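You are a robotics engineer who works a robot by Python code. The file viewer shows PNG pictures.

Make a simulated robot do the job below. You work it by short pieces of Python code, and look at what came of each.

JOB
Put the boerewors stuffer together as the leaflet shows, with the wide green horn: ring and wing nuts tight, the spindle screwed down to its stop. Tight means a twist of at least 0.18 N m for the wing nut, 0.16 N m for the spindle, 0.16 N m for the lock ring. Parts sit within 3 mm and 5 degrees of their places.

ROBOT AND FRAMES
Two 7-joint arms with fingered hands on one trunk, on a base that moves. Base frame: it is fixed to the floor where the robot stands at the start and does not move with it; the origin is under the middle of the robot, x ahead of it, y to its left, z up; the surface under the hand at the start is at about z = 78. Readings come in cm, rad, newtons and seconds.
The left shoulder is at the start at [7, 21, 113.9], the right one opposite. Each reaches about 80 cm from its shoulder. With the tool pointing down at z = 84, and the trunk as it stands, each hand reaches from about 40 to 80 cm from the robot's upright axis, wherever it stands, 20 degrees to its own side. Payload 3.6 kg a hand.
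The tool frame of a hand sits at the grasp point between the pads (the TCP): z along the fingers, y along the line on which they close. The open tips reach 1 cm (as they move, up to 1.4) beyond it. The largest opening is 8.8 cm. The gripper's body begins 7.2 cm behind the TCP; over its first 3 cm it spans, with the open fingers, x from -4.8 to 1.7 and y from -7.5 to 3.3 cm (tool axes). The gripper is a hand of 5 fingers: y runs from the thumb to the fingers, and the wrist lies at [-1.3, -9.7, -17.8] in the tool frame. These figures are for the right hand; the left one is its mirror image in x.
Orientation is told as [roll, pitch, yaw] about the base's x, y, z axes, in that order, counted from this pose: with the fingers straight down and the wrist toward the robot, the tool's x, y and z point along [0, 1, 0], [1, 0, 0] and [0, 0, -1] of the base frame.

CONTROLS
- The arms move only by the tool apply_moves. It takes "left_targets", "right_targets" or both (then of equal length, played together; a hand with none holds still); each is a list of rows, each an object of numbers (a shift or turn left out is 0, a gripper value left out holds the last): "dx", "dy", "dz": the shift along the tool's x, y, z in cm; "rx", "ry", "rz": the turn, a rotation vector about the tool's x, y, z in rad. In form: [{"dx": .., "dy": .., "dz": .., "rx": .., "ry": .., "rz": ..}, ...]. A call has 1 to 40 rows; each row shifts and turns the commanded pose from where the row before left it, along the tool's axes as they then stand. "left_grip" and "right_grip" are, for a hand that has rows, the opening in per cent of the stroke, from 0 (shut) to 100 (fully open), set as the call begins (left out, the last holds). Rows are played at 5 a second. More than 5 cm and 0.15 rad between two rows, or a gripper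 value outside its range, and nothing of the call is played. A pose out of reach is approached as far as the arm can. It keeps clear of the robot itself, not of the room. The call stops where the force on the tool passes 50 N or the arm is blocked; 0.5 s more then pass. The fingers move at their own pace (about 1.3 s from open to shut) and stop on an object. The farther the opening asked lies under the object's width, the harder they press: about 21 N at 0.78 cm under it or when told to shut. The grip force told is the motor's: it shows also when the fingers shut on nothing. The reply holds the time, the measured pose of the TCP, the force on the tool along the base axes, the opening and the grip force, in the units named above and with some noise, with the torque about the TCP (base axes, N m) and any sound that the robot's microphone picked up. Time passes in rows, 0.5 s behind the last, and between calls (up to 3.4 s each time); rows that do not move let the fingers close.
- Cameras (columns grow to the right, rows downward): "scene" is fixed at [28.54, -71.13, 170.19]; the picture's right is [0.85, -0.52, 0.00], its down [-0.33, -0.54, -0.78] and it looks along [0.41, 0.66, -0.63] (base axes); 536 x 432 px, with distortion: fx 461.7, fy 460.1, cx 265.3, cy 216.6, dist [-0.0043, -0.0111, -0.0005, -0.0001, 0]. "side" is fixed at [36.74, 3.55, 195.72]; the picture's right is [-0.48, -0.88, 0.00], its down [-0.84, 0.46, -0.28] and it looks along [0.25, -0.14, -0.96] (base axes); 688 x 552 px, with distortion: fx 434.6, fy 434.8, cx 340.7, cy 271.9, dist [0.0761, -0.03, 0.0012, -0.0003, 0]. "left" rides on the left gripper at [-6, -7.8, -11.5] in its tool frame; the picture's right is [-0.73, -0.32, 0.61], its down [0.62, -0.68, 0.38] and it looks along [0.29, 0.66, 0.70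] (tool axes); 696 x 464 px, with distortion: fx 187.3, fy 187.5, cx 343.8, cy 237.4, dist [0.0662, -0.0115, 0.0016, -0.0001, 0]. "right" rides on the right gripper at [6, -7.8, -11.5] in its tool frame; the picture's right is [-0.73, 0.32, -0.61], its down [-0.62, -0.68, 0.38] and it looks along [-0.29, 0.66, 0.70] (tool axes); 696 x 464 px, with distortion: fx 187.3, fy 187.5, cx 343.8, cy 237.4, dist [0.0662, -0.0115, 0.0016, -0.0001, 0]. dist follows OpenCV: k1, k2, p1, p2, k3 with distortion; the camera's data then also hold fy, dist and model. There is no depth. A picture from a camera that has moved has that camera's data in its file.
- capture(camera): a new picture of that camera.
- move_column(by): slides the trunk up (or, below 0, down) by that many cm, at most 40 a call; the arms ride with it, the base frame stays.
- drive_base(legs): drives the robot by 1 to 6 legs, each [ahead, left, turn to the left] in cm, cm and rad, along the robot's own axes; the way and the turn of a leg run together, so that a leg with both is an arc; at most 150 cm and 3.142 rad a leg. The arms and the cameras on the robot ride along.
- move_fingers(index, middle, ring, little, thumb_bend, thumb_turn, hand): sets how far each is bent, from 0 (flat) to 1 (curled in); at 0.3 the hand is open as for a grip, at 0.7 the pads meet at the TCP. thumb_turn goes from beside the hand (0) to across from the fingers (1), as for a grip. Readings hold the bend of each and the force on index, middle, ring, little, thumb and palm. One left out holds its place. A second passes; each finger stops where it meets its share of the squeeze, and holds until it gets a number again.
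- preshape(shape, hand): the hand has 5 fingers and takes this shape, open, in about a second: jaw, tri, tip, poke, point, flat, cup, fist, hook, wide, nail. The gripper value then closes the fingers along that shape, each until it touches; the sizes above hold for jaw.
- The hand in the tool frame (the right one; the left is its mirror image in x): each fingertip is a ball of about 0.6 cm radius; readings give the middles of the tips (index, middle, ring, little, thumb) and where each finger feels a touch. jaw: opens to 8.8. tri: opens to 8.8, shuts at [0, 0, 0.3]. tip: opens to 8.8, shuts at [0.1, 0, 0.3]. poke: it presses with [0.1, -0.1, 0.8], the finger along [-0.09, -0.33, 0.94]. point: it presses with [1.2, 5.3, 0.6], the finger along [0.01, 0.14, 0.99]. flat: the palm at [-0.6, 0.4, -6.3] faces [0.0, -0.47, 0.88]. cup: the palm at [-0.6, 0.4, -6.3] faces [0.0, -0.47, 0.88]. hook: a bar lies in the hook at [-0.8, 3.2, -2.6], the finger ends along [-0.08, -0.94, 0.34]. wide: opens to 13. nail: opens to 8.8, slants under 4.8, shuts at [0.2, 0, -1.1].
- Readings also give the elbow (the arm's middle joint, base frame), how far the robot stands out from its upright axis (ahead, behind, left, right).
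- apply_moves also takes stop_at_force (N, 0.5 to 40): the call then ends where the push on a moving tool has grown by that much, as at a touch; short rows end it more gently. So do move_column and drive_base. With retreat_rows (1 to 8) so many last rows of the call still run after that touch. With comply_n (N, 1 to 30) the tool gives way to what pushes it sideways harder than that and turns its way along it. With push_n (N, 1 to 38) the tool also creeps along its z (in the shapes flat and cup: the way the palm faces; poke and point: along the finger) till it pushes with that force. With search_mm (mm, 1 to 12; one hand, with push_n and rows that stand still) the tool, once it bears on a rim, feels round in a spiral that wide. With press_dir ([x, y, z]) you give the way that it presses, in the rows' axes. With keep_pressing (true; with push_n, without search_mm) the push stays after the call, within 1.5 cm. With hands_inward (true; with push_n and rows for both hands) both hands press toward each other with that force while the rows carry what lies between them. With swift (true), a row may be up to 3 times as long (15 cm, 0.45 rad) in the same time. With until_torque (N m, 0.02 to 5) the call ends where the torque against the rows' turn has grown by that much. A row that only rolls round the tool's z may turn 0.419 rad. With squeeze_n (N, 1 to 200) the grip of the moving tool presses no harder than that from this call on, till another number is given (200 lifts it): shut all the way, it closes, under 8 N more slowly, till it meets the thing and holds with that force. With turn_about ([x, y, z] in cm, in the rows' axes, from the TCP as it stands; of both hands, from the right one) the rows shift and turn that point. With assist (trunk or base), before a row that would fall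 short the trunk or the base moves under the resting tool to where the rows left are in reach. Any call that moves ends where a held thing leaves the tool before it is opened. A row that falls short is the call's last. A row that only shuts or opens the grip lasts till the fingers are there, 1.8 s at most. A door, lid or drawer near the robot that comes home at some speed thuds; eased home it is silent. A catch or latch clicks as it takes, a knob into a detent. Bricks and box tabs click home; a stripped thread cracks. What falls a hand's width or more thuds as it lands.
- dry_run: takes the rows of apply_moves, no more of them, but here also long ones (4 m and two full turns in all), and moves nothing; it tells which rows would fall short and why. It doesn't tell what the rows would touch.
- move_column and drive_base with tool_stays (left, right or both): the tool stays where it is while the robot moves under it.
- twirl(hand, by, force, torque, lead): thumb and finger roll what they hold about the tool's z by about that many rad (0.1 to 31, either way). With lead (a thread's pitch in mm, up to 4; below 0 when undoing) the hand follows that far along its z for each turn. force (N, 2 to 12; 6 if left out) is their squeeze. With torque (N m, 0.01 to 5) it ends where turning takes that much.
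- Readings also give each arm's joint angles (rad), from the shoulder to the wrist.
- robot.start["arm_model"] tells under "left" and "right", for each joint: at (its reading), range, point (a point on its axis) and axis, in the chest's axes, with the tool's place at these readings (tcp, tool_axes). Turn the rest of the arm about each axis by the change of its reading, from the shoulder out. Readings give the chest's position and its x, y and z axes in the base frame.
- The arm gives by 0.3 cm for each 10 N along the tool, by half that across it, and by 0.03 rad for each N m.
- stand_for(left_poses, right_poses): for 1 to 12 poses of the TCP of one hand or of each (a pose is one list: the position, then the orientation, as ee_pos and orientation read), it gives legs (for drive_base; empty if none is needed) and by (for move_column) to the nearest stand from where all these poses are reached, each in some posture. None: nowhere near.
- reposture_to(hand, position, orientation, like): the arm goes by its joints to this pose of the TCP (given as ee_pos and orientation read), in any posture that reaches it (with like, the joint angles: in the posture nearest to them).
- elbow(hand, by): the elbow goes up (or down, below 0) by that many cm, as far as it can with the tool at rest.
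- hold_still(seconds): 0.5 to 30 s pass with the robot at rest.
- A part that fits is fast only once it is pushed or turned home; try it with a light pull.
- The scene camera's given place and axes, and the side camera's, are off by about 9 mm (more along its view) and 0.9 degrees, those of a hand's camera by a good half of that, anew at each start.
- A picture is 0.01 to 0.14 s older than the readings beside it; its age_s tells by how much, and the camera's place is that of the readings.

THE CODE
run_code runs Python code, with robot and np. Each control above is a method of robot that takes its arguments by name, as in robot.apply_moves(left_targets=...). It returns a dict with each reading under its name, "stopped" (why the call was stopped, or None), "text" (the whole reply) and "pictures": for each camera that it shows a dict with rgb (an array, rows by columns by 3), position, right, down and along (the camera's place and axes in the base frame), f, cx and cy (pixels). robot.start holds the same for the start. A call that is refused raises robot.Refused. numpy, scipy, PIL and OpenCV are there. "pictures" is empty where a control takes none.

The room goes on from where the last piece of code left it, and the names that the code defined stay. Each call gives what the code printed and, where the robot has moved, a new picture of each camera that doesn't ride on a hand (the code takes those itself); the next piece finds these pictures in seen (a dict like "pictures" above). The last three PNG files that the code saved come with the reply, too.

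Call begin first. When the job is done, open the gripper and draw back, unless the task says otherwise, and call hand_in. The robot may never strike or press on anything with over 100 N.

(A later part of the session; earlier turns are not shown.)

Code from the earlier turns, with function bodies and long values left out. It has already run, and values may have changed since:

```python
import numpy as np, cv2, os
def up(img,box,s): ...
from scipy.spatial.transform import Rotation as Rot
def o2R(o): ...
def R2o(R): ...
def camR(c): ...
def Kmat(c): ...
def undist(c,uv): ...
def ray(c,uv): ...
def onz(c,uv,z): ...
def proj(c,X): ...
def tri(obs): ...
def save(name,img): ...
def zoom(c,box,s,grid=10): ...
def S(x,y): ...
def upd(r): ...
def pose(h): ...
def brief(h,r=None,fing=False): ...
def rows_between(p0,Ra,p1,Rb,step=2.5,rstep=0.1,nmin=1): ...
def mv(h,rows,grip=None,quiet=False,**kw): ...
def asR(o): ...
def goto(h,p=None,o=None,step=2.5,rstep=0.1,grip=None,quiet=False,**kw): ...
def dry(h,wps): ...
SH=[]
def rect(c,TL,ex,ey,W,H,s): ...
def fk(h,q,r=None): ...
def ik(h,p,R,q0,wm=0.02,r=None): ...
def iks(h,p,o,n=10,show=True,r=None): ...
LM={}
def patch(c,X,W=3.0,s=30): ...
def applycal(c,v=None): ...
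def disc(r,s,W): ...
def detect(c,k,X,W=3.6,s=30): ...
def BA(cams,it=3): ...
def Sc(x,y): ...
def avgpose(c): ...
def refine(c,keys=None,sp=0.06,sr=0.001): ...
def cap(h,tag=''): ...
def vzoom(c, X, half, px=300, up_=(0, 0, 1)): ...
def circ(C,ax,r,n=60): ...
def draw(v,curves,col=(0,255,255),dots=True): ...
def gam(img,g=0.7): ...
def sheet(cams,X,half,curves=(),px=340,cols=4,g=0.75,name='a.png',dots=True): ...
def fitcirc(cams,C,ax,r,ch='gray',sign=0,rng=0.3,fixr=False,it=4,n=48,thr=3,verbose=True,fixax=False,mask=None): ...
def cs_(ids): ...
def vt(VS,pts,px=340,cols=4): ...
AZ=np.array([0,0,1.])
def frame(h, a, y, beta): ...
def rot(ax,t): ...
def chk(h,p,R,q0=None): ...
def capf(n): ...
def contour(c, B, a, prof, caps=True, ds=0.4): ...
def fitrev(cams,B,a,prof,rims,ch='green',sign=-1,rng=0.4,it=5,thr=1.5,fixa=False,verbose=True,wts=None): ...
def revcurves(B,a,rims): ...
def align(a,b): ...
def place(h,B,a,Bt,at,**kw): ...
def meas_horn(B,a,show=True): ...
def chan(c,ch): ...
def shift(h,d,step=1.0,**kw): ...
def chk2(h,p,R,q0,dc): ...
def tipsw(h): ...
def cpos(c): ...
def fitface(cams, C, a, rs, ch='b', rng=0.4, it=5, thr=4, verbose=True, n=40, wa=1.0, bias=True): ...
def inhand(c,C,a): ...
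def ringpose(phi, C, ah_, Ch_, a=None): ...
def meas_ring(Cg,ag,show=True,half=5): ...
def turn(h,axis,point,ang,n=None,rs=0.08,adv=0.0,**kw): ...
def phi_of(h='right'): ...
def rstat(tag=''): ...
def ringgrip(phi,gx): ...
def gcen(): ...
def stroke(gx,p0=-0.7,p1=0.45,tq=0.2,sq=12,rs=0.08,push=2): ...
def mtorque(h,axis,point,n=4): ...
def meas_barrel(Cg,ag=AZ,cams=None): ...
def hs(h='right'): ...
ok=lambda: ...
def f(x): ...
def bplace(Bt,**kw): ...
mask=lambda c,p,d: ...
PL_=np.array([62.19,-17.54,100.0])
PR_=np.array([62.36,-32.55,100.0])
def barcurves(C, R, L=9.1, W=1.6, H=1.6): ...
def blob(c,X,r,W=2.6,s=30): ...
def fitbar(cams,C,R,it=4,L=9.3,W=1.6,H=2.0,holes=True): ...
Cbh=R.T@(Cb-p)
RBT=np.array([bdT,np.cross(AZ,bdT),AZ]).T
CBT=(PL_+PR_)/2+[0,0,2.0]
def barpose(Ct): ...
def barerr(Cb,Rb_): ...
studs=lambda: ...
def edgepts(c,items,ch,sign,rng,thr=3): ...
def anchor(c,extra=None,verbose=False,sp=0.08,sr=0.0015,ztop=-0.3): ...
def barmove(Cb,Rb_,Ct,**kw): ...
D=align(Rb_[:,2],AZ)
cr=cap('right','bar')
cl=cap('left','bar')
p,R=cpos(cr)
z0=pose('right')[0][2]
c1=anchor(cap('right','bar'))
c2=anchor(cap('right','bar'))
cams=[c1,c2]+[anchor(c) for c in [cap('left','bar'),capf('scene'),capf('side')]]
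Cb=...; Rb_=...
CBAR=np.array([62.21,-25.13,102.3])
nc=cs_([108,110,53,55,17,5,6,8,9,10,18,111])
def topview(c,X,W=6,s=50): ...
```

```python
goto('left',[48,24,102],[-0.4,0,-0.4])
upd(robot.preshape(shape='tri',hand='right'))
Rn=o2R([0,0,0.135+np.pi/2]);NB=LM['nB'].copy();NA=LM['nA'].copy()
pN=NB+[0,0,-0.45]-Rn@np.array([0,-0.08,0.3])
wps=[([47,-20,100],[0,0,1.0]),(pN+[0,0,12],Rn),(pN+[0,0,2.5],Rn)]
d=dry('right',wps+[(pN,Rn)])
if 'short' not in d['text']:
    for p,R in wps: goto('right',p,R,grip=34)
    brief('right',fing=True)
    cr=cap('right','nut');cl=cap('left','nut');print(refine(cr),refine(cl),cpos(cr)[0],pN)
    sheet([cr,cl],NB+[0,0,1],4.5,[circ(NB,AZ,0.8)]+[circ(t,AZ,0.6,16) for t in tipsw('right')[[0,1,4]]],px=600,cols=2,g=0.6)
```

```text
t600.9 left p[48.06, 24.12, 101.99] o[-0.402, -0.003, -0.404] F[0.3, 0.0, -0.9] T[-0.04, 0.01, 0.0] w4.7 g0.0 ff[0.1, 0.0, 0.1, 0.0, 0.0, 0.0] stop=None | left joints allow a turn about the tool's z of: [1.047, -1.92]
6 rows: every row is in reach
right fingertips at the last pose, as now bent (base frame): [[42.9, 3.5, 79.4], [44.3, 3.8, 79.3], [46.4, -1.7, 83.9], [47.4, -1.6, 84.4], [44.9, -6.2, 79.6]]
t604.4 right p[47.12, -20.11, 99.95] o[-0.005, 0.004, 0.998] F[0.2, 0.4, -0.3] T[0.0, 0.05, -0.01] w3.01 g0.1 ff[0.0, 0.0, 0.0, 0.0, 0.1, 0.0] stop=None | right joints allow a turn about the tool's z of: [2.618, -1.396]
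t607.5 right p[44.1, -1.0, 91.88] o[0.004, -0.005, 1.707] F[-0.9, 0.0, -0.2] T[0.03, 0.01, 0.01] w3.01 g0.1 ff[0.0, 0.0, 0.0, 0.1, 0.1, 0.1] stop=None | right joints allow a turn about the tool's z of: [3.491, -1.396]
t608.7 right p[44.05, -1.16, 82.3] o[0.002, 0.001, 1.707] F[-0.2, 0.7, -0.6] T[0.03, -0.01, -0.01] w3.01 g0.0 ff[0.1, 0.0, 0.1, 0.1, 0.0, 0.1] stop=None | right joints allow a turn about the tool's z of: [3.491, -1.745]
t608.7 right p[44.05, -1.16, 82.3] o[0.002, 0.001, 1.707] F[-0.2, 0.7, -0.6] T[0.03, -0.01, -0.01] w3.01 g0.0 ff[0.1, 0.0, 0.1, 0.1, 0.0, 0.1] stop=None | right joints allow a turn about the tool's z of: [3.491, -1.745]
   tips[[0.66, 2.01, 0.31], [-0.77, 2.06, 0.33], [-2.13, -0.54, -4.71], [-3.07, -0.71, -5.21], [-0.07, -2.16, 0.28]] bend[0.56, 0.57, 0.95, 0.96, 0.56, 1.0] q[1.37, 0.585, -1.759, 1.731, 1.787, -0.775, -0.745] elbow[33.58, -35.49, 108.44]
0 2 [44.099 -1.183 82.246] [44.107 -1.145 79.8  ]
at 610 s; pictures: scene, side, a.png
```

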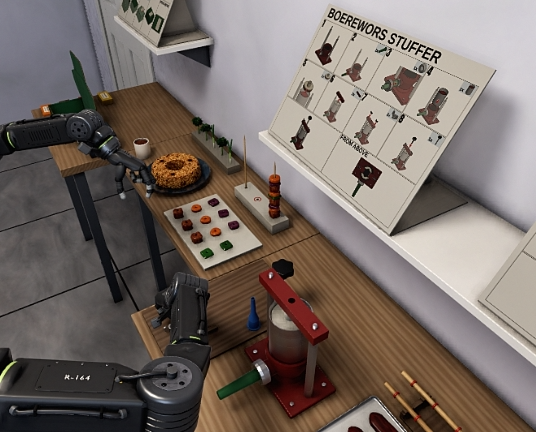

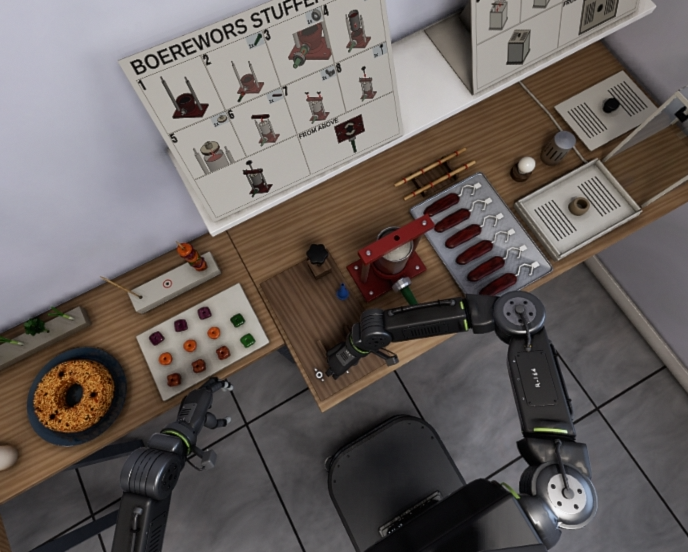

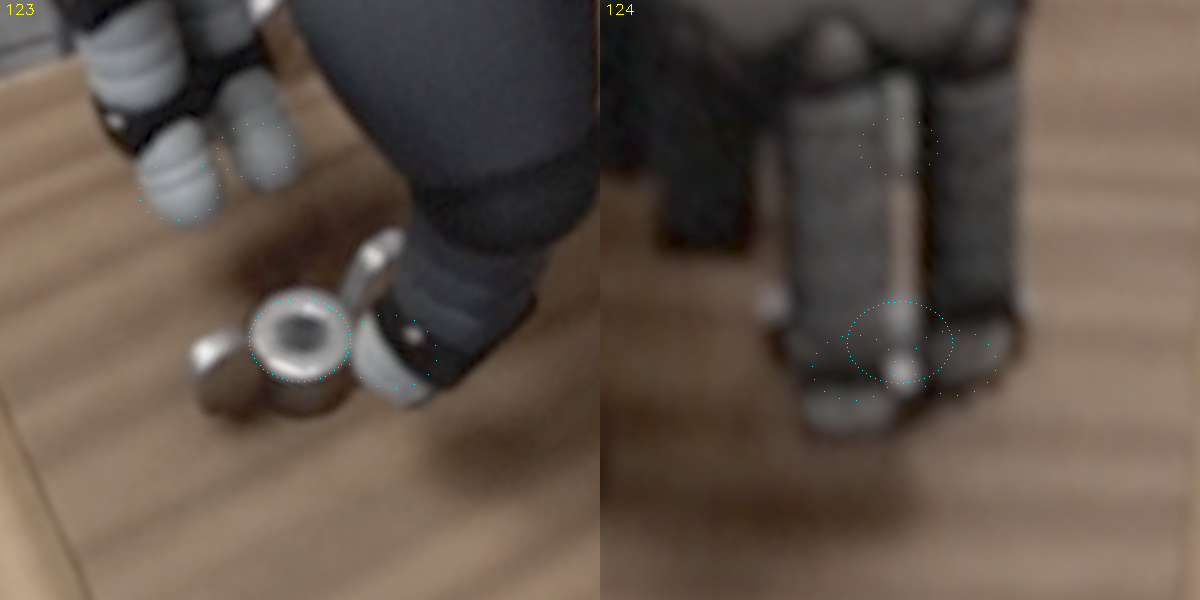

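```python
goto('right',pN+[0,0.03,0.4],Rn,step=0.5,stop_at_force=3)
r=shift('right',[0,0,-0.6],step=0.08,stop_at_force=2);print(tipsw('right')[[0,1,4]])
if r['stopped'] or max(r['right_finger forces'])>0.4: shift('right',[0,0,0.12])
mv('right',[{},{},{}],grip=0,squeeze_n=3);hs()
mv('right',[{},{}],grip=0,squeeze_n=7);hs()
shift('right',[0,0,1.5],step=0.4);hs()
cr=cap('right','nut');cl=cap('left','nut');brief('right',fing=True);p,R=cpos(cr)
C,a=fitface([cr],p+R@[0,-0.08,-0.15],AZ,[(0.8,-1),(0.38,1)],rng=0.25,wa=20,bias=False);print(inhand(cr,C,a))
sheet([cr,cl],C,3,[circ(C,a,0.8),circ(C,a,0.38),circ(C-1.2*a,a,0.8)],px=600,cols=2,g=0.6);
```

```text
t611.1 right p[44.16, -1.18, 80.19] o[0.0, 0.003, 1.707] F[0.1, 0.2, 0.0] T[0.0, 0.0, -0.01] w3.01 g0.1 ff[0.0, 0.0, 0.2, 0.1, 0.0, 0.0] stop=None | right joints allow a turn about the tool's z of: [0.349, -1.745]
t613.0 right p[44.3, -1.2, 79.8] o[0.0, 0.003, 1.707] F[0.5, -0.2, 0.5] T[-0.01, 0.0, 0.02] w3.0 g0.1 ff[0.1, 0.0, 0.1, 0.0, 0.0, 0.0] stop=stopped in row 7 (right hand): the force on the tool changed by as much as was asked; the commanded pose now lies on the row's line, as far along as the tool got | right joints allow a turn about the tool's z of: [1.571, -1.92] / stopped in row 7 (right hand): the force on the tool changed by as much as was asked; the commanded pose now lies on the row's line, as far along as the tool got
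[[43.192  0.696 79.484]
 [44.783  0.944 79.464]
 [44.663 -3.331 79.526]]
t613.8 right p[44.25, -1.16, 79.86] o[0.0, 0.003, 1.707] F[0.7, 0.6, 0.1] T[0.0, 0.03, 0.0] w3.0 g0.0 ff[0.1, 0.0, 0.1, 0.1, 0.0, 0.1] stop=None | right joints allow a turn about the tool's z of: [1.571, -1.745]
t615.3 right p[44.3, -1.16, 79.82] o[0.0, 0.003, 1.707] F[-0.23, -0.1, 0.39] T[-0.01, -0.01, -0.01] w0.77 g2.7 ff[2.2, 2.0, 0.0, 0.0, 3.9, 0.1] stop=None | right joints allow a turn about the tool's z of: [1.571, -1.745]
   touch [[0.67, 0.46, 0.39], [-0.45, 0.47, 0.37], None, None, [0.02, -0.84, 0.28]]
t616.0 right p[44.23, -1.23, 79.93] o[0.0, 0.003, 1.707] F[0.28, 0.12, 0.99] T[0.03, 0.0, 0.0] w0.77 g7.3 ff[4.1, 4.2, 0.0, 0.0, 7.6, 0.1] stop=None | right joints allow a turn about the tool's z of: [1.571, -1.745]
   touch [[0.66, 0.55, 0.35], [-0.51, 0.57, 0.32], None, None, [0.02, -0.89, 0.26]]
t617.3 right p[44.21, -1.15, 81.37] o[0.0, 0.003, 1.707] F[-0.8, 0.4, -0.4] T[-0.01, 0.0, 0.0] w0.78 g6.8 ff[4.0, 3.9, 0.0, 0.0, 7.6, 0.0] stop=None | right joints allow a turn about the tool's z of: [3.491, -1.745]
   touch [[0.58, 0.45, 0.3], [-0.52, 0.53, 0.41], None, None, [0.14, -0.92, 0.3]]
t618.3 right p[44.21, -1.16, 81.37] o[0.0, 0.003, 1.707] F[0.42, 0.06, -0.21] T[0.02, -0.05, 0.02] w0.78 g7.0 ff[4.2, 3.7, 0.0, 0.1, 7.4, 0.1] stop=None
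   tips[[0.79, 0.93, 0.43], [-0.66, 0.85, 0.29], [-2.15, -0.36, -5.4], [-3.12, -0.51, -5.89], [0.02, -1.31, 0.2]] bend[0.66, 0.68, 1.0, 1.0, 0.64, 1.0] q[1.346, 0.581, -1.749, 1.717, 1.772, -0.775, -0.756] elbow[33.45, -35.45, 107.43]
C [44.43  -0.718 80.618] a [-0.008 -0.036  0.999] n [74] med 0.23 bias [-0.]
(array([-0.32 ,  0.426,  0.741]), array([ 0.014, -0.036, -0.999]))
at 618 s; pictures: scene, side, a.png
```

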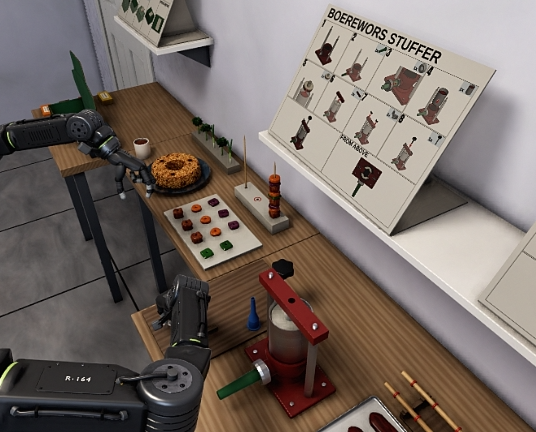

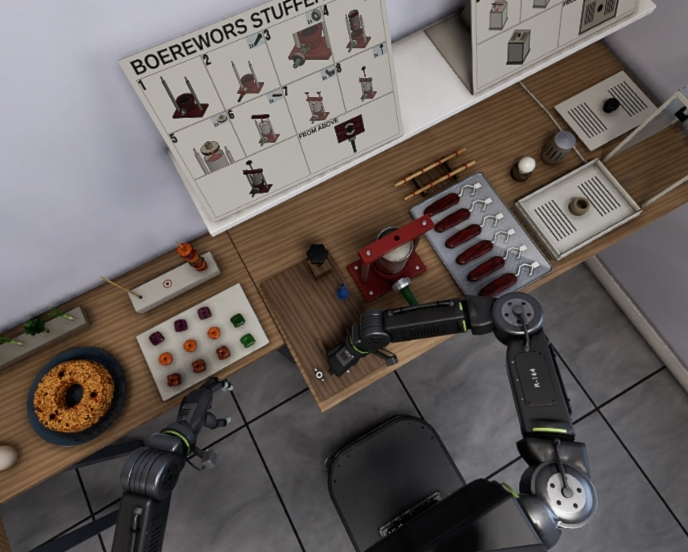

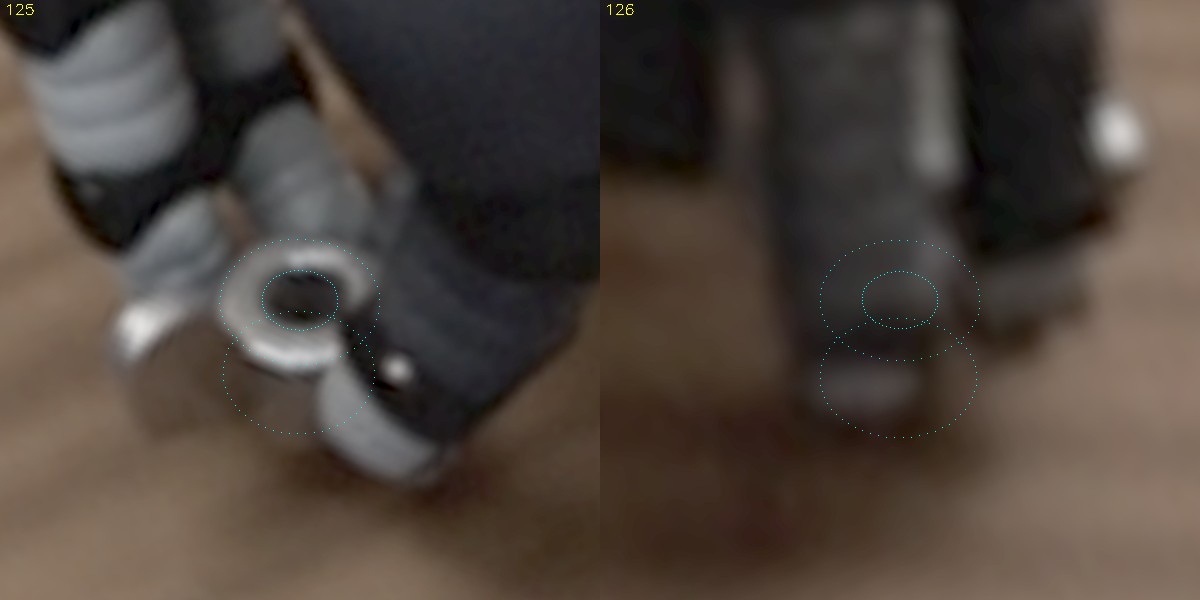

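```python
Nh=np.array([0.07,-0.12,-0.08])
shift('right',[0,0,10],step=2)
upd(robot.move_column(by=10));brief('right',fing=True)
goto('right',[50,-14,110],[0,0,0.9])
goto('right',[62.3,-32.5,109],[0,0,0.8]);brief('right',fing=True)
for y0 in [1.0,1.3]:
    dry('right',[([62.3,-32.5,104],[0,0,y0]),([62.3,-32.5,104],[0,0,0]),([62.3,-32.5,104],[0,0,-1.3]),([62.3,-32.5,104],[0,0,-1.7])])
```

```text
t619.8 right p[44.18, -1.38, 91.35] o[-0.002, 0.002, 1.706] F[0.7, -0.1, -0.3] T[-0.01, 0.01, 0.02] w0.61 g4.5 ff[3.3, 2.6, 0.0, 0.0, 5.3, 0.1] stop=None | right joints allow a turn about the tool's z of: [3.665, -1.396]
t621.6 right p[44.27, -1.31, 101.25] o[-0.001, 0.002, 1.706] F[-0.1, 0.2, -0.2] T[-0.01, -0.01, -0.01] w0.59 g5.0 ff[3.1, 2.7, 0.0, 0.0, 5.5, 0.0] stop=None
   tips[[0.83, 0.77, 0.36], [-0.73, 0.86, 0.38], [-2.15, -0.36, -5.4], [-3.07, -0.54, -5.74], [0.14, -1.38, 0.31]] bend[0.67, 0.67, 1.0, 1.0, 0.66, 1.0] q[1.531, 0.632, -1.67, 1.834, 1.878, -0.909, -0.648] elbow[33.53, -36.78, 122.63]
t623.9 right p[49.86, -14.14, 110.1] o[0.007, -0.007, 0.897] F[0.5, 0.0, 0.4] T[-0.01, 0.01, -0.02] w0.6 g5.9 ff[3.9, 4.5, 0.0, 0.1, 6.8, 0.0] stop=None | right joints allow a turn about the tool's z of: [2.443, -1.396]
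t627.4 right p[62.33, -32.34, 109.05] o[-0.005, 0.003, 0.795] F[-0.8, 0.3, 0.6] T[0.01, 0.0, -0.03] w0.82 g5.8 ff[3.9, 3.1, 0.0, 0.0, 5.5, 0.0] stop=None | right joints allow a turn about the tool's z of: [2.269, -0.524]
t627.4 right p[62.33, -32.34, 109.05] o[-0.005, 0.003, 0.795] F[-0.8, 0.3, 0.6] T[0.01, 0.0, -0.03] w0.82 g5.8 ff[3.9, 3.1, 0.0, 0.0, 5.5, 0.0] stop=None | right joints allow a turn about the tool's z of: [2.269, -0.524]
   tips[[0.83, 0.77, 0.42], [-0.75, 0.9, 0.25], [-2.12, -0.28, -5.45], [-3.05, -0.47, -5.86], [0.07, -1.31, 0.21]] bend[0.67, 0.67, 1.0, 1.0, 0.64, 1.0] q[1.637, 0.953, -1.599, 1.199, 1.958, -1.065, -0.641] elbow[27.1, -43.99, 125.98]
10 rows: right hand would fall short: row 10 (row 10: joint 3, 6 at its end (1 is at the shoulder); short by 0.1 cm and 0.052 rad; another posture of the arm reaches the last pose; with assist the robot looks for a place from which the rows are in reach)
right fingertips at the last pose, as now bent (base frame): [[63.0, -33.5, 103.6], [61.4, -33.4, 103.7], [60.2, -32.0, 109.4], [59.3, -31.7, 109.8], [62.5, -31.3, 103.8]]
12 rows: right hand would fall short: row 12 (row 12: joint 3, 6 at its end (1 is at the shoulder); short by 0.1 cm and 0.052 rad; another posture of the arm reaches the last pose; with assist the robot looks for a place from which the rows are in reach)
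right fingertips at the last pose, as now bent (base frame): [[63.0, -33.5, 103.6], [61.4, -33.4, 103.7], [60.2, -32.0, 109.4], [59.3, -31.7, 109.8], [62.4, -31.3, 103.8]]
at 627 s; pictures: scene, side
```

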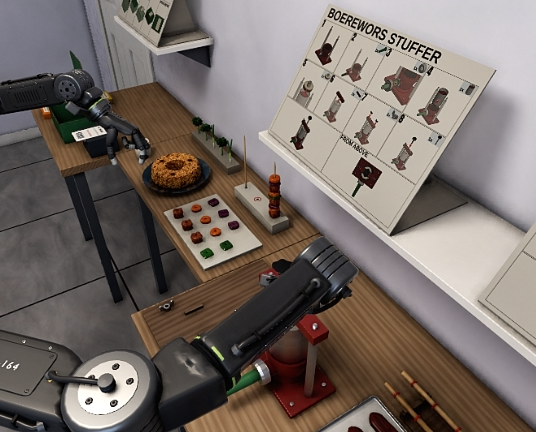

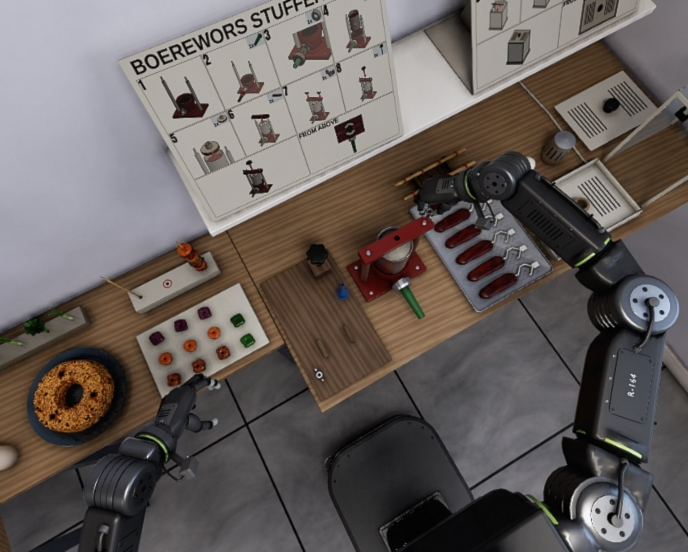

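```python
goto('left',[54,-4,103],[-0.7,-0.2,-0.6])
Rs=o2R([0,0,1.0]);SRt=PR_+[0,0,3.1];SLt=PL_+[0,0,3.1]
goto('right',SRt+[0,0,3.5]-Rs@Nh,Rs,step=1)
goto('right',SRt+[0,0,1.75]-Rs@Nh,Rs,step=0.5)
cr=cap('right','nut');cl=cap('left','nut');brief('right',fing=True);hs()
bd2=np.array([-0.022,1,0.0]);bd2/=np.linalg.norm(bd2);RBAR=np.array([bd2,np.cross(AZ,bd2),AZ]).T
cams=[anchor(c,verbose=True) for c in [cr,cl,capf('scene'),capf('side')]]
p,R=cpos(cr);C=p+R@Nh;print(C,SRt)
sheet(cams,SRt+[0,0,0.7],3,[circ(C,AZ,0.8),circ(C,AZ,0.38),circ(C-1.2*AZ,AZ,0.8),circ(SRt,AZ,0.38),circ(SRt-[0,0,0.8],AZ,0.4)]+barcurves(CBAR,RBAR,9.3,1.7,2.2),px=600,cols=2,g=0.6);
```

```text
t630.5 left p[53.9, -4.04, 103.04] o[-0.7, -0.192, -0.6] F[-0.1, -0.1, 0.6] T[-0.03, 0.04, -0.01] w4.74 g0.1 ff[0.0, 0.0, 0.0, 0.1, 0.0, 0.0] stop=None | left joints allow a turn about the tool's z of: [1.222, -2.269]
t631.7 right p[62.54, -32.46, 106.46] o[0.001, -0.002, 1.007] F[0.6, 0.2, 0.9] T[0.0, -0.03, -0.02] w0.67 g6.8 ff[4.5, 4.4, 0.0, 0.0, 6.7, 0.1] stop=None | right joints allow a turn about the tool's z of: [2.443, -0.349]
t633.8 right p[62.44, -32.56, 104.83] o[0.003, 0.007, 0.998] F[0.0, 0.4, -0.7] T[0.03, -0.03, -0.02] w0.67 g7.1 ff[5.2, 5.1, 0.1, 0.1, 7.2, 0.0] stop=None | right joints allow a turn about the tool's z of: [2.443, -0.349]
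t634.8 right p[62.41, -32.56, 104.82] o[0.003, 0.007, 0.998] F[0.08, 0.25, -0.51] T[0.0, -0.02, 0.04] w0.65 g6.9 ff[5.3, 5.1, 0.0, 0.0, 7.4, 0.0] stop=None
   tips[[0.83, 0.77, 0.42], [-0.64, 0.8, 0.4], [-2.11, -0.25, -5.51], [-3.13, -0.57, -5.83], [0.11, -1.31, 0.24]] bend[0.67, 0.68, 1.0, 1.0, 0.64, 1.0] q[1.522, 0.883, -1.532, 1.044, 2.054, -1.145, -0.955] elbow[28.66, -42.83, 123.52]
   touch [[0.64, 0.51, 0.47], [-0.4, 0.59, 0.38], None, None, [-0.06, -0.85, 0.28]]
127 2 78 [-0.084 -0.04   0.032  0.001  0.001  0.001] med 0.36
128 0 70 [-0.043  0.043  0.013 -0.001 -0.     0.001] med 0.35
scene 2 84 [ 0.04  -0.109 -0.002  0.003  0.001  0.001] med 0.37
side 3 96 [ 0.01   0.006  0.047 -0.    -0.    -0.002] med 0.39
[ 62.25  -32.538 104.888] [ 62.36 -32.55 103.1 ]
at 635 s; pictures: scene, side, a.png
```

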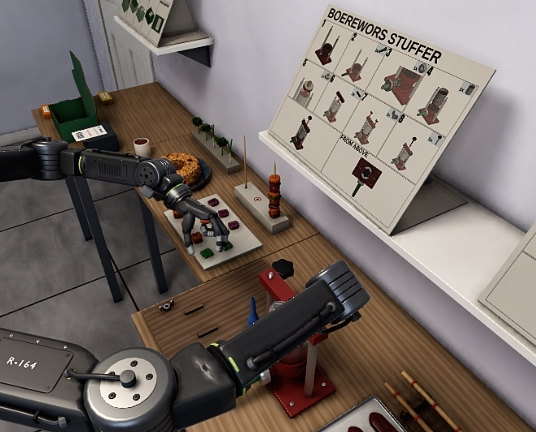

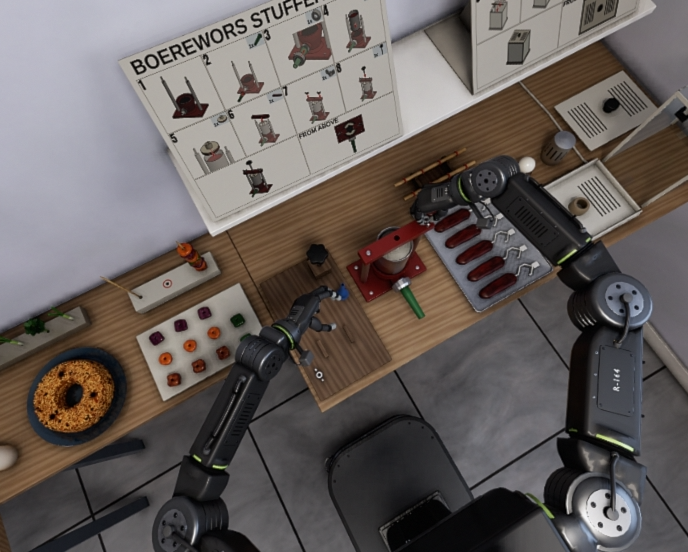

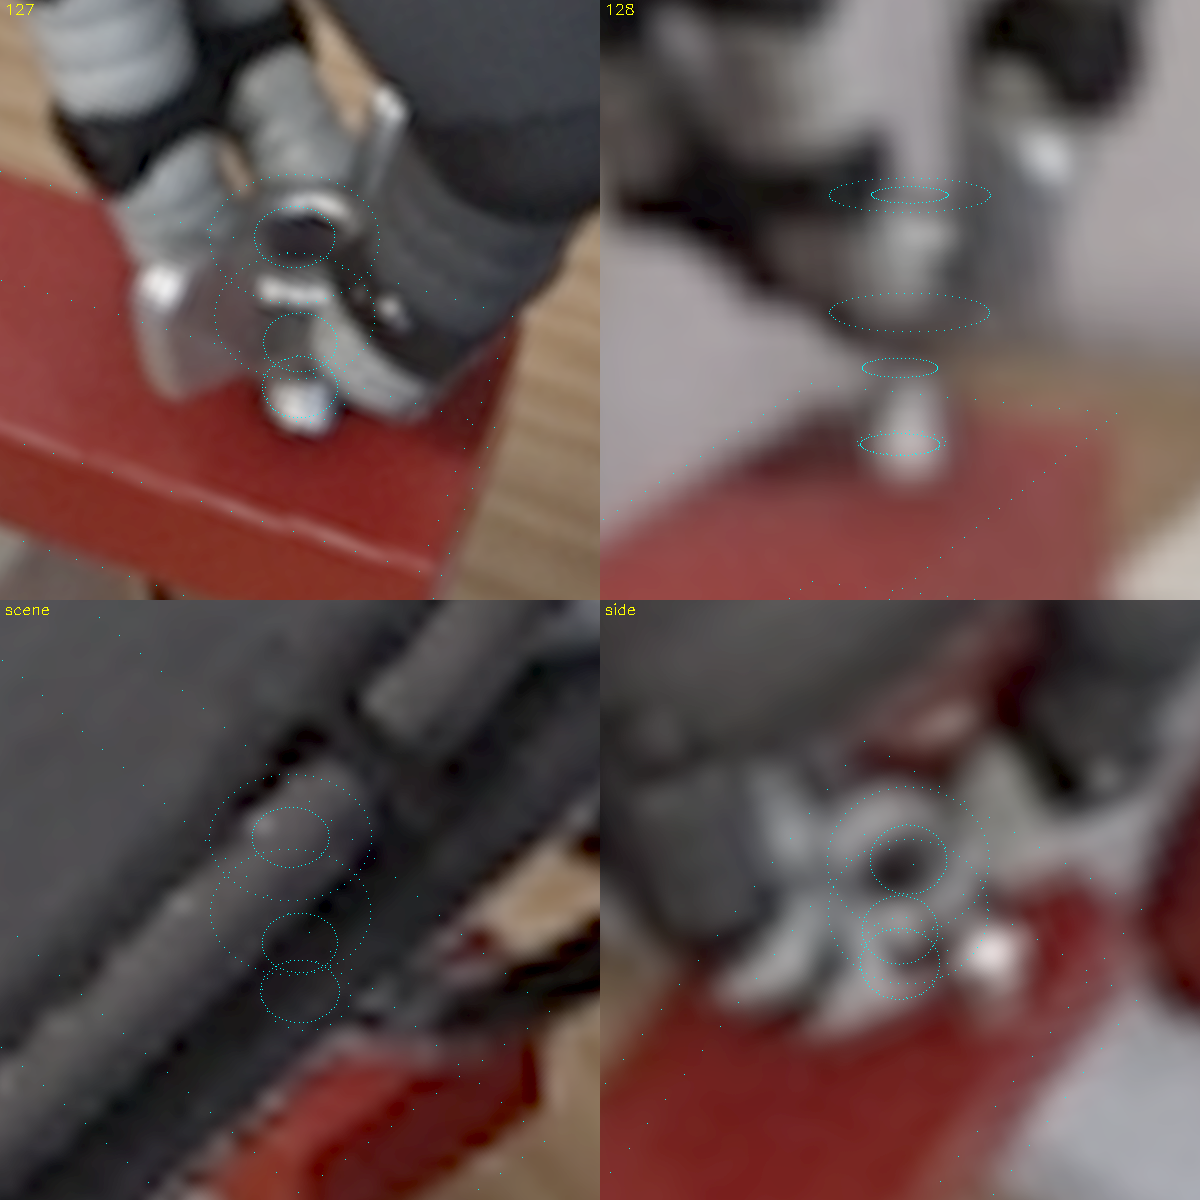

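```python
WING=np.array([(0.8,-1.0),(1.95,-0.45),(2.02,-0.3),(2.02,0.7),(1.9,0.95),(1.65,1.03),(1.4,0.9),(0.8,-0.05)])
def nutcurves(C,R,th=0.2):
    out=[circ(C,R[:,2],0.8,40),circ(C,R[:,2],0.38,24),circ(C-1.2*R[:,2],R[:,2],0.8,40)]
    for s in(1,-1):
        for t in(th,-th):
            pts=np.array([C+R@[s*r_,t,h] for r_,h in WING])
            out.append(np.vstack([np.linspace(a_,b_,max(2,int(np.linalg.norm(b_-a_)*10))) for a_,b_ in zip(pts[:-1],pts[1:])]))
    return out
Rz=lambda t: rot(AZ,t)
sheet(cs_([17,5,123,108,55,6]),NB,2.8,nutcurves(NB,Rz(0.135)),px=440,cols=3,g=0.6,name='a.png')
ims=[]
for c in [SH[125],cams[0]]:
    p,R=cpos(c);C=p+R@Nh;yw=R2o(R)[2]-np.pi/2
    v=vzoom(c,C,2.8,660);v['rgb']=gam(v['rgb'],0.6);ims.append(draw(v,nutcurves(C,Rz(yw))))
save('b.png',np.hstack(ims))
```

```text
at 635 s; pictures: a.png, b.png
```

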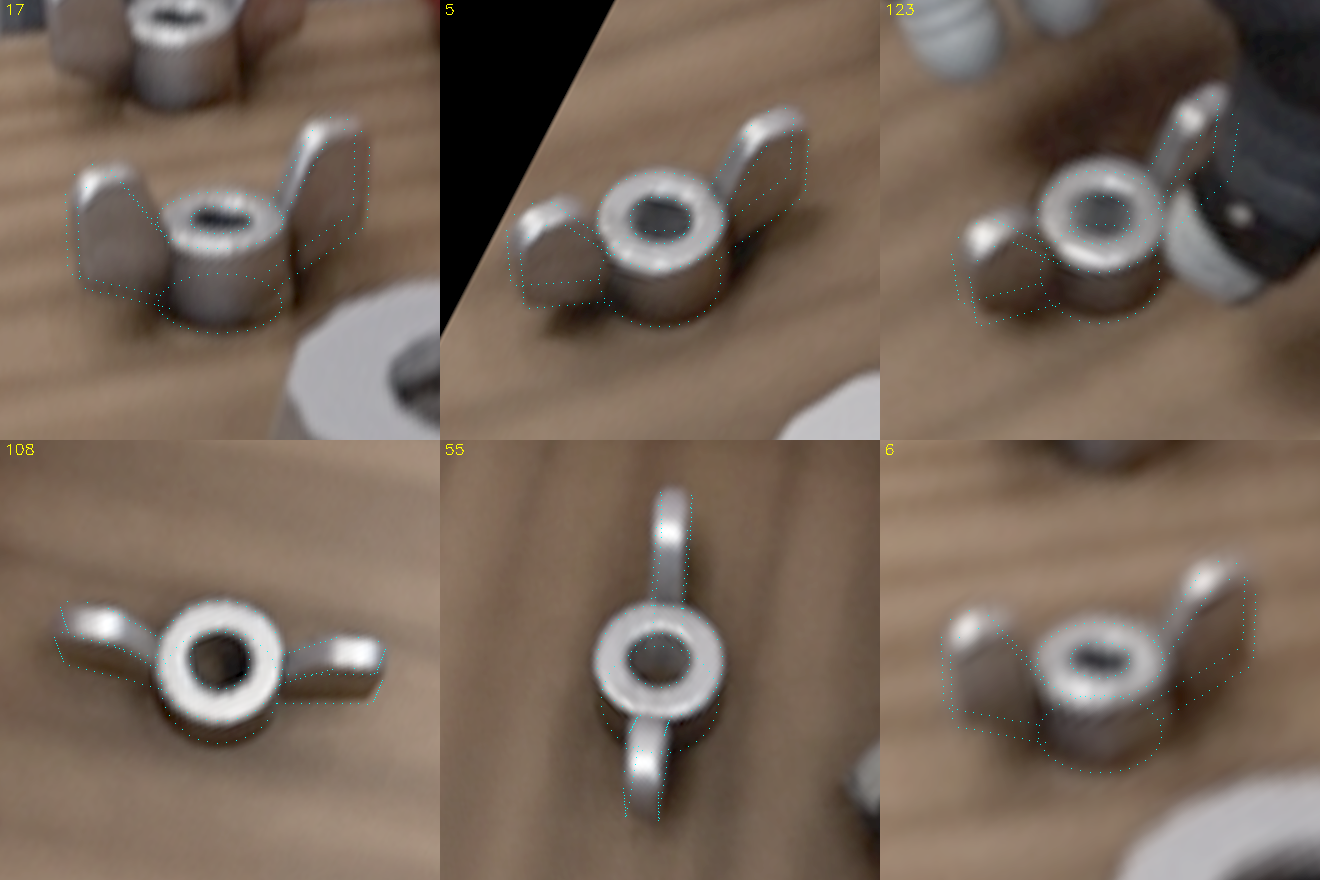

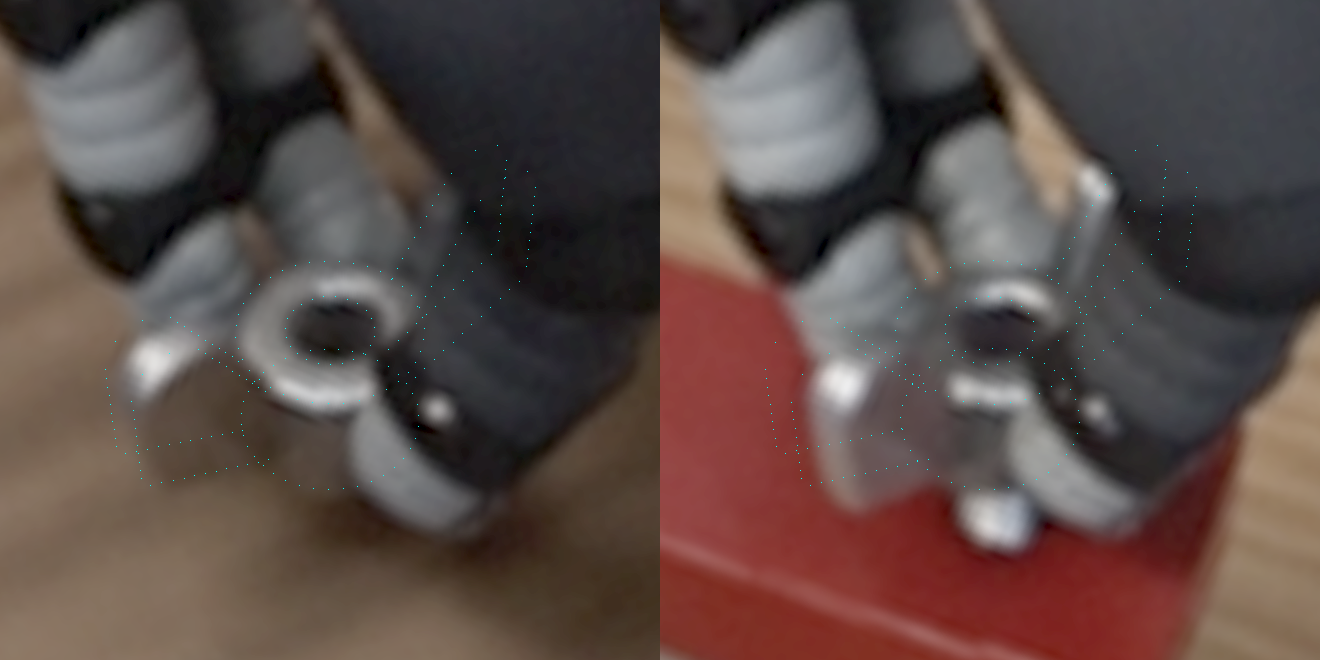

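```python
WING=np.array([(0.8,-1.0),(1.85,-0.5),(2.0,-0.25),(2.0,0.7),(1.88,1.0),(1.62,1.12),(1.35,0.98),(0.8,-0.05)])
c=cams[0];p,R=cpos(c);C=p+R@Nh+[0.04,-0.02,0];yw=R2o(R)[2]-np.pi/2
ims=[]
for dy,tx,ty in [(0.28,0,0),(0.28,0.1,0),(0.28,0,0.1)]:
    Rn_=Rot.from_rotvec(R@[tx,ty,0]).as_matrix()@Rz(yw+dy)
    col=[]
    for cc in [cams[0],cams[3],cams[1]]:
        v=vzoom(cc,C,2.6,440);v['rgb']=gam(v['rgb'],0.6);col.append(draw(v,nutcurves(C,Rn_)))
    ims.append(np.vstack(col))
save('b.png',np.hstack(ims))
```

```text
at 635 s; pictures: b.png
```

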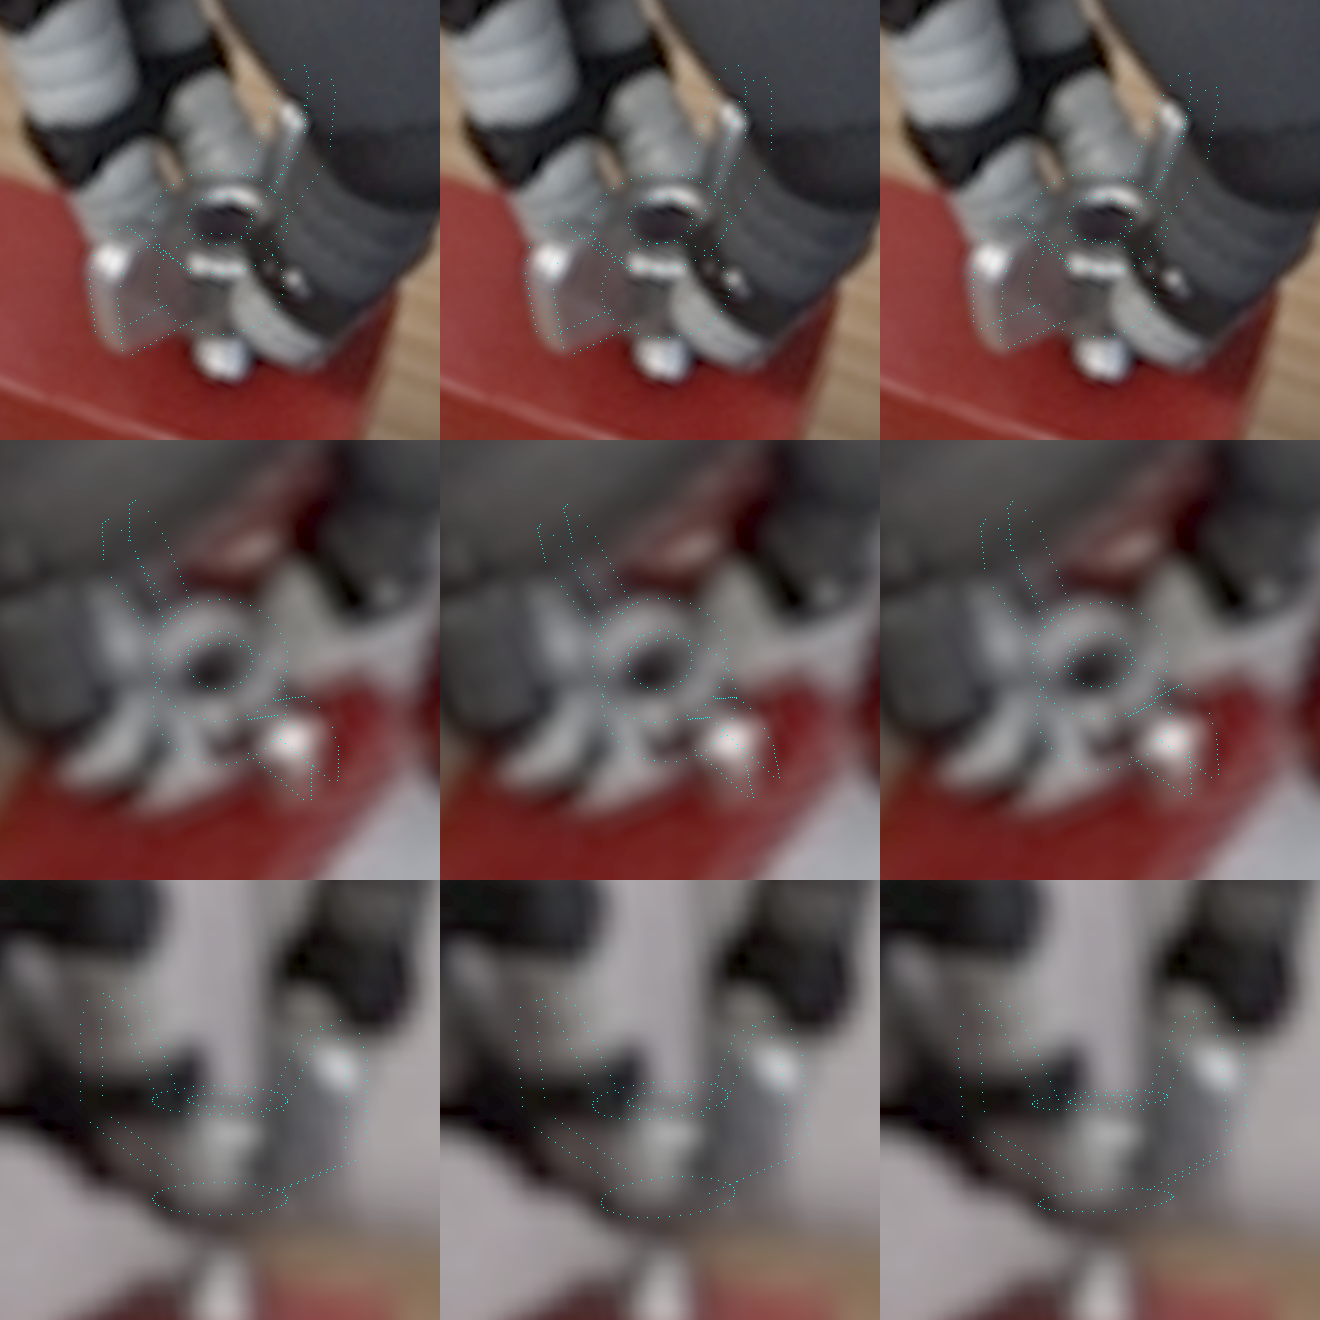

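```python
z0=cpos(cams[0])[0][2]
shift('right',[0.03,0,-0.25],step=0.1,quiet=True)
r=shift('right',[0,0,-1.2],step=0.06,stop_at_force=2.5)
cr=cap('right','nut');cl=cap('left','nut');brief('right',fing=True);hs()
cams=[anchor(c) for c in [cr,cl,capf('side')]]
p,R=cpos(cr);C=p+R@Nh;print('sunk',z0-p[2],'nut top',C,'bottom - tip',C[2]-1.2-103.1)
sheet(cams,SRt+[0,0,0.5],2.6,nutcurves(C,Rz(yw+0.28))+[circ(SRt-[0,0,0.8],AZ,0.4)],px=450,cols=3,g=0.6);
```

```text
t639.4 right p[62.43, -32.47, 103.95] o[0.002, 0.005, 0.998] F[-0.1, 0.1, 0.8] T[0.0, -0.01, -0.01] w0.78 g7.3 ff[4.1, 5.5, 0.0, 0.0, 7.4, 0.0] stop=stopped in row 14 (right hand): the force on the tool changed by as much as was asked; the commanded pose now lies on the row's line, as far along as the tool got | right joints allow a turn about the tool's z of: [2.443, -0.349] / stopped in row 14 (right hand): the force on the tool changed by as much as was asked; the commanded pose now lies on the row's line, as far along as the tool got
t640.4 right p[62.43, -32.47, 103.95] o[0.002, 0.005, 0.998] F[0.81, -0.37, 0.56] T[0.03, -0.02, -0.02] w0.78 g6.9 ff[4.0, 5.6, 0.0, 0.1, 7.3, 0.1] stop=None
   tips[[0.83, 0.74, 0.49], [-0.59, 0.77, 0.31], [-2.11, -0.25, -5.51], [-3.13, -0.57, -5.83], [0.14, -1.35, 0.18]] bend[0.68, 0.68, 1.0, 1.0, 0.64, 1.0] q[1.546, 0.88, -1.609, 1.04, 2.107, -1.108, -0.977] elbow[28.9, -42.76, 123.52]
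   touch [[0.53, 0.42, 0.38], [-0.34, 0.53, 0.6], None, None, [-0.07, -0.87, 0.27]]
sunk 0.9161078308680572 nut top [ 62.329 -32.479 103.971] bottom - tip -0.32872517018849123
at 640 s; pictures: scene, side, a.png
```

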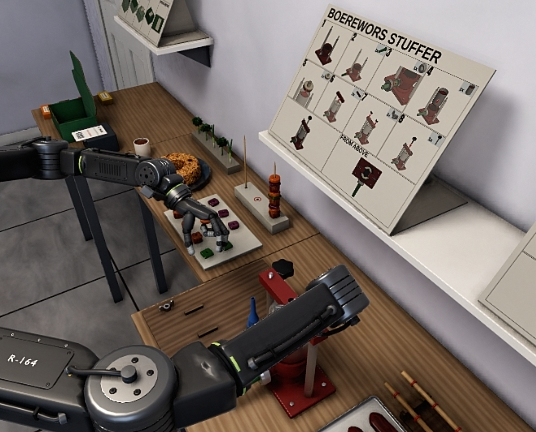

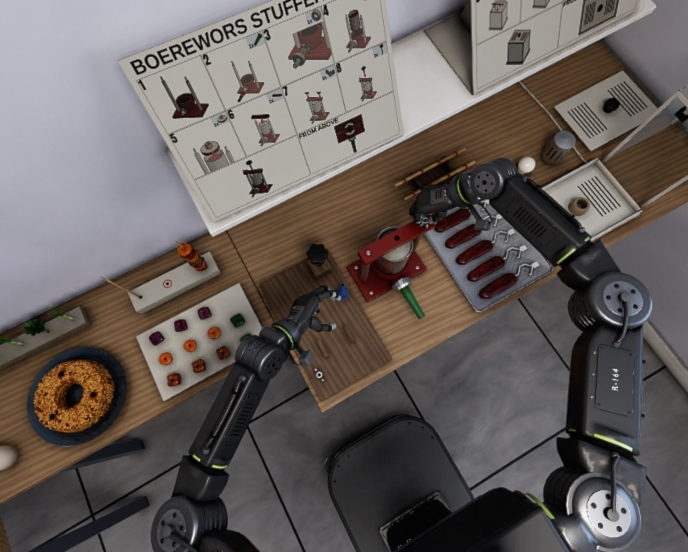

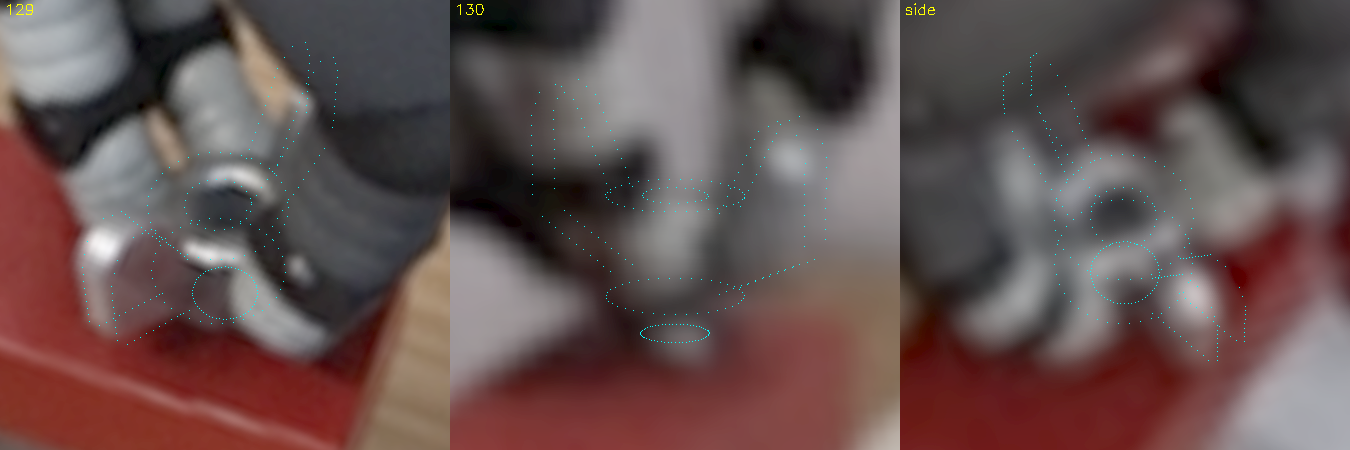

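```python
p,R=pose('right')
r=turn('right',-AZ,p+R@Nh,2.1,rs=0.07,push_n=2.5,until_torque=0.1);hs()
upd(robot.hold_still(seconds=0.6));brief('right')
r=shift('right',[0,0,0.45],step=0.05,stop_at_force=4);upd(robot.hold_still(seconds=0.6));brief('right');hs()
cr=cap('right','nut');cl=cap('left','nut')
cams=[anchor(c) for c in [cr,cl,capf('scene')]]
p,R=cpos(cr);C=p+R@Nh;print('nut top',C)
sheet(cams,SRt+[0,0,0.5],2.6,nutcurves(np.r_[SRt[:2],103.9],Rz(yw+0.2-2.1))+[circ(SRt-[0,0,0.8],AZ,0.4)],px=450,cols=3,g=0.6);
```

```text
t647.0 right p[62.38, -32.51, 103.94] o[0.005, 0.005, -1.104] F[1.2, 0.8, 0.9] T[0.01, -0.02, -0.02] w0.69 g6.6 ff[4.3, 4.0, 0.1, 0.0, 6.5, 0.0] stop=None | right joints allow a turn about the tool's z of: [0.524, -2.443]
   touch [[0.52, 0.58, 0.46], [-0.58, 0.56, 0.57], None, None, [-0.01, -0.85, 0.24]]
t647.6 right p[62.37, -32.55, 103.91] o[0.005, 0.005, -1.104] F[1.09, 0.71, 1.56] T[-0.05, -0.02, 0.01] w0.75 g7.3 ff[4.8, 5.8, 0.0, 0.1, 7.5, 0.1] stop=None
t649.7 right p[62.39, -32.52, 103.98] o[0.005, 0.005, -1.104] F[1.0, -0.4, -0.8] T[-0.04, 0.0, 0.04] w0.75 g7.2 ff[4.2, 4.7, 0.0, 0.0, 6.6, 0.0] stop=stopped in row 8 (right hand): the force on the tool changed by as much as was asked; the commanded pose now lies on the row's line, as far along as the tool got | right joints allow a turn about the tool's z of: [0.524, -2.443] / stopped in row 8 (right hand): the force on the tool changed by as much as was asked; the commanded pose now lies on the row's line, as far along as the tool got
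t650.3 right p[62.42, -32.51, 103.98] o[0.007, 0.005, -1.101] F[-0.62, -0.27, -0.74] T[0.01, 0.0, 0.03] w0.57 g5.1 ff[3.2, 3.3, 0.0, 0.1, 5.4, 0.1] stop=None
   touch [[0.52, 0.55, 0.39], [-0.73, 0.5, 0.53], None, None, [-0.01, -0.87, 0.28]]
nut top [ 62.577 -32.463 104.127]
at 651 s; pictures: scene, side, a.png
```

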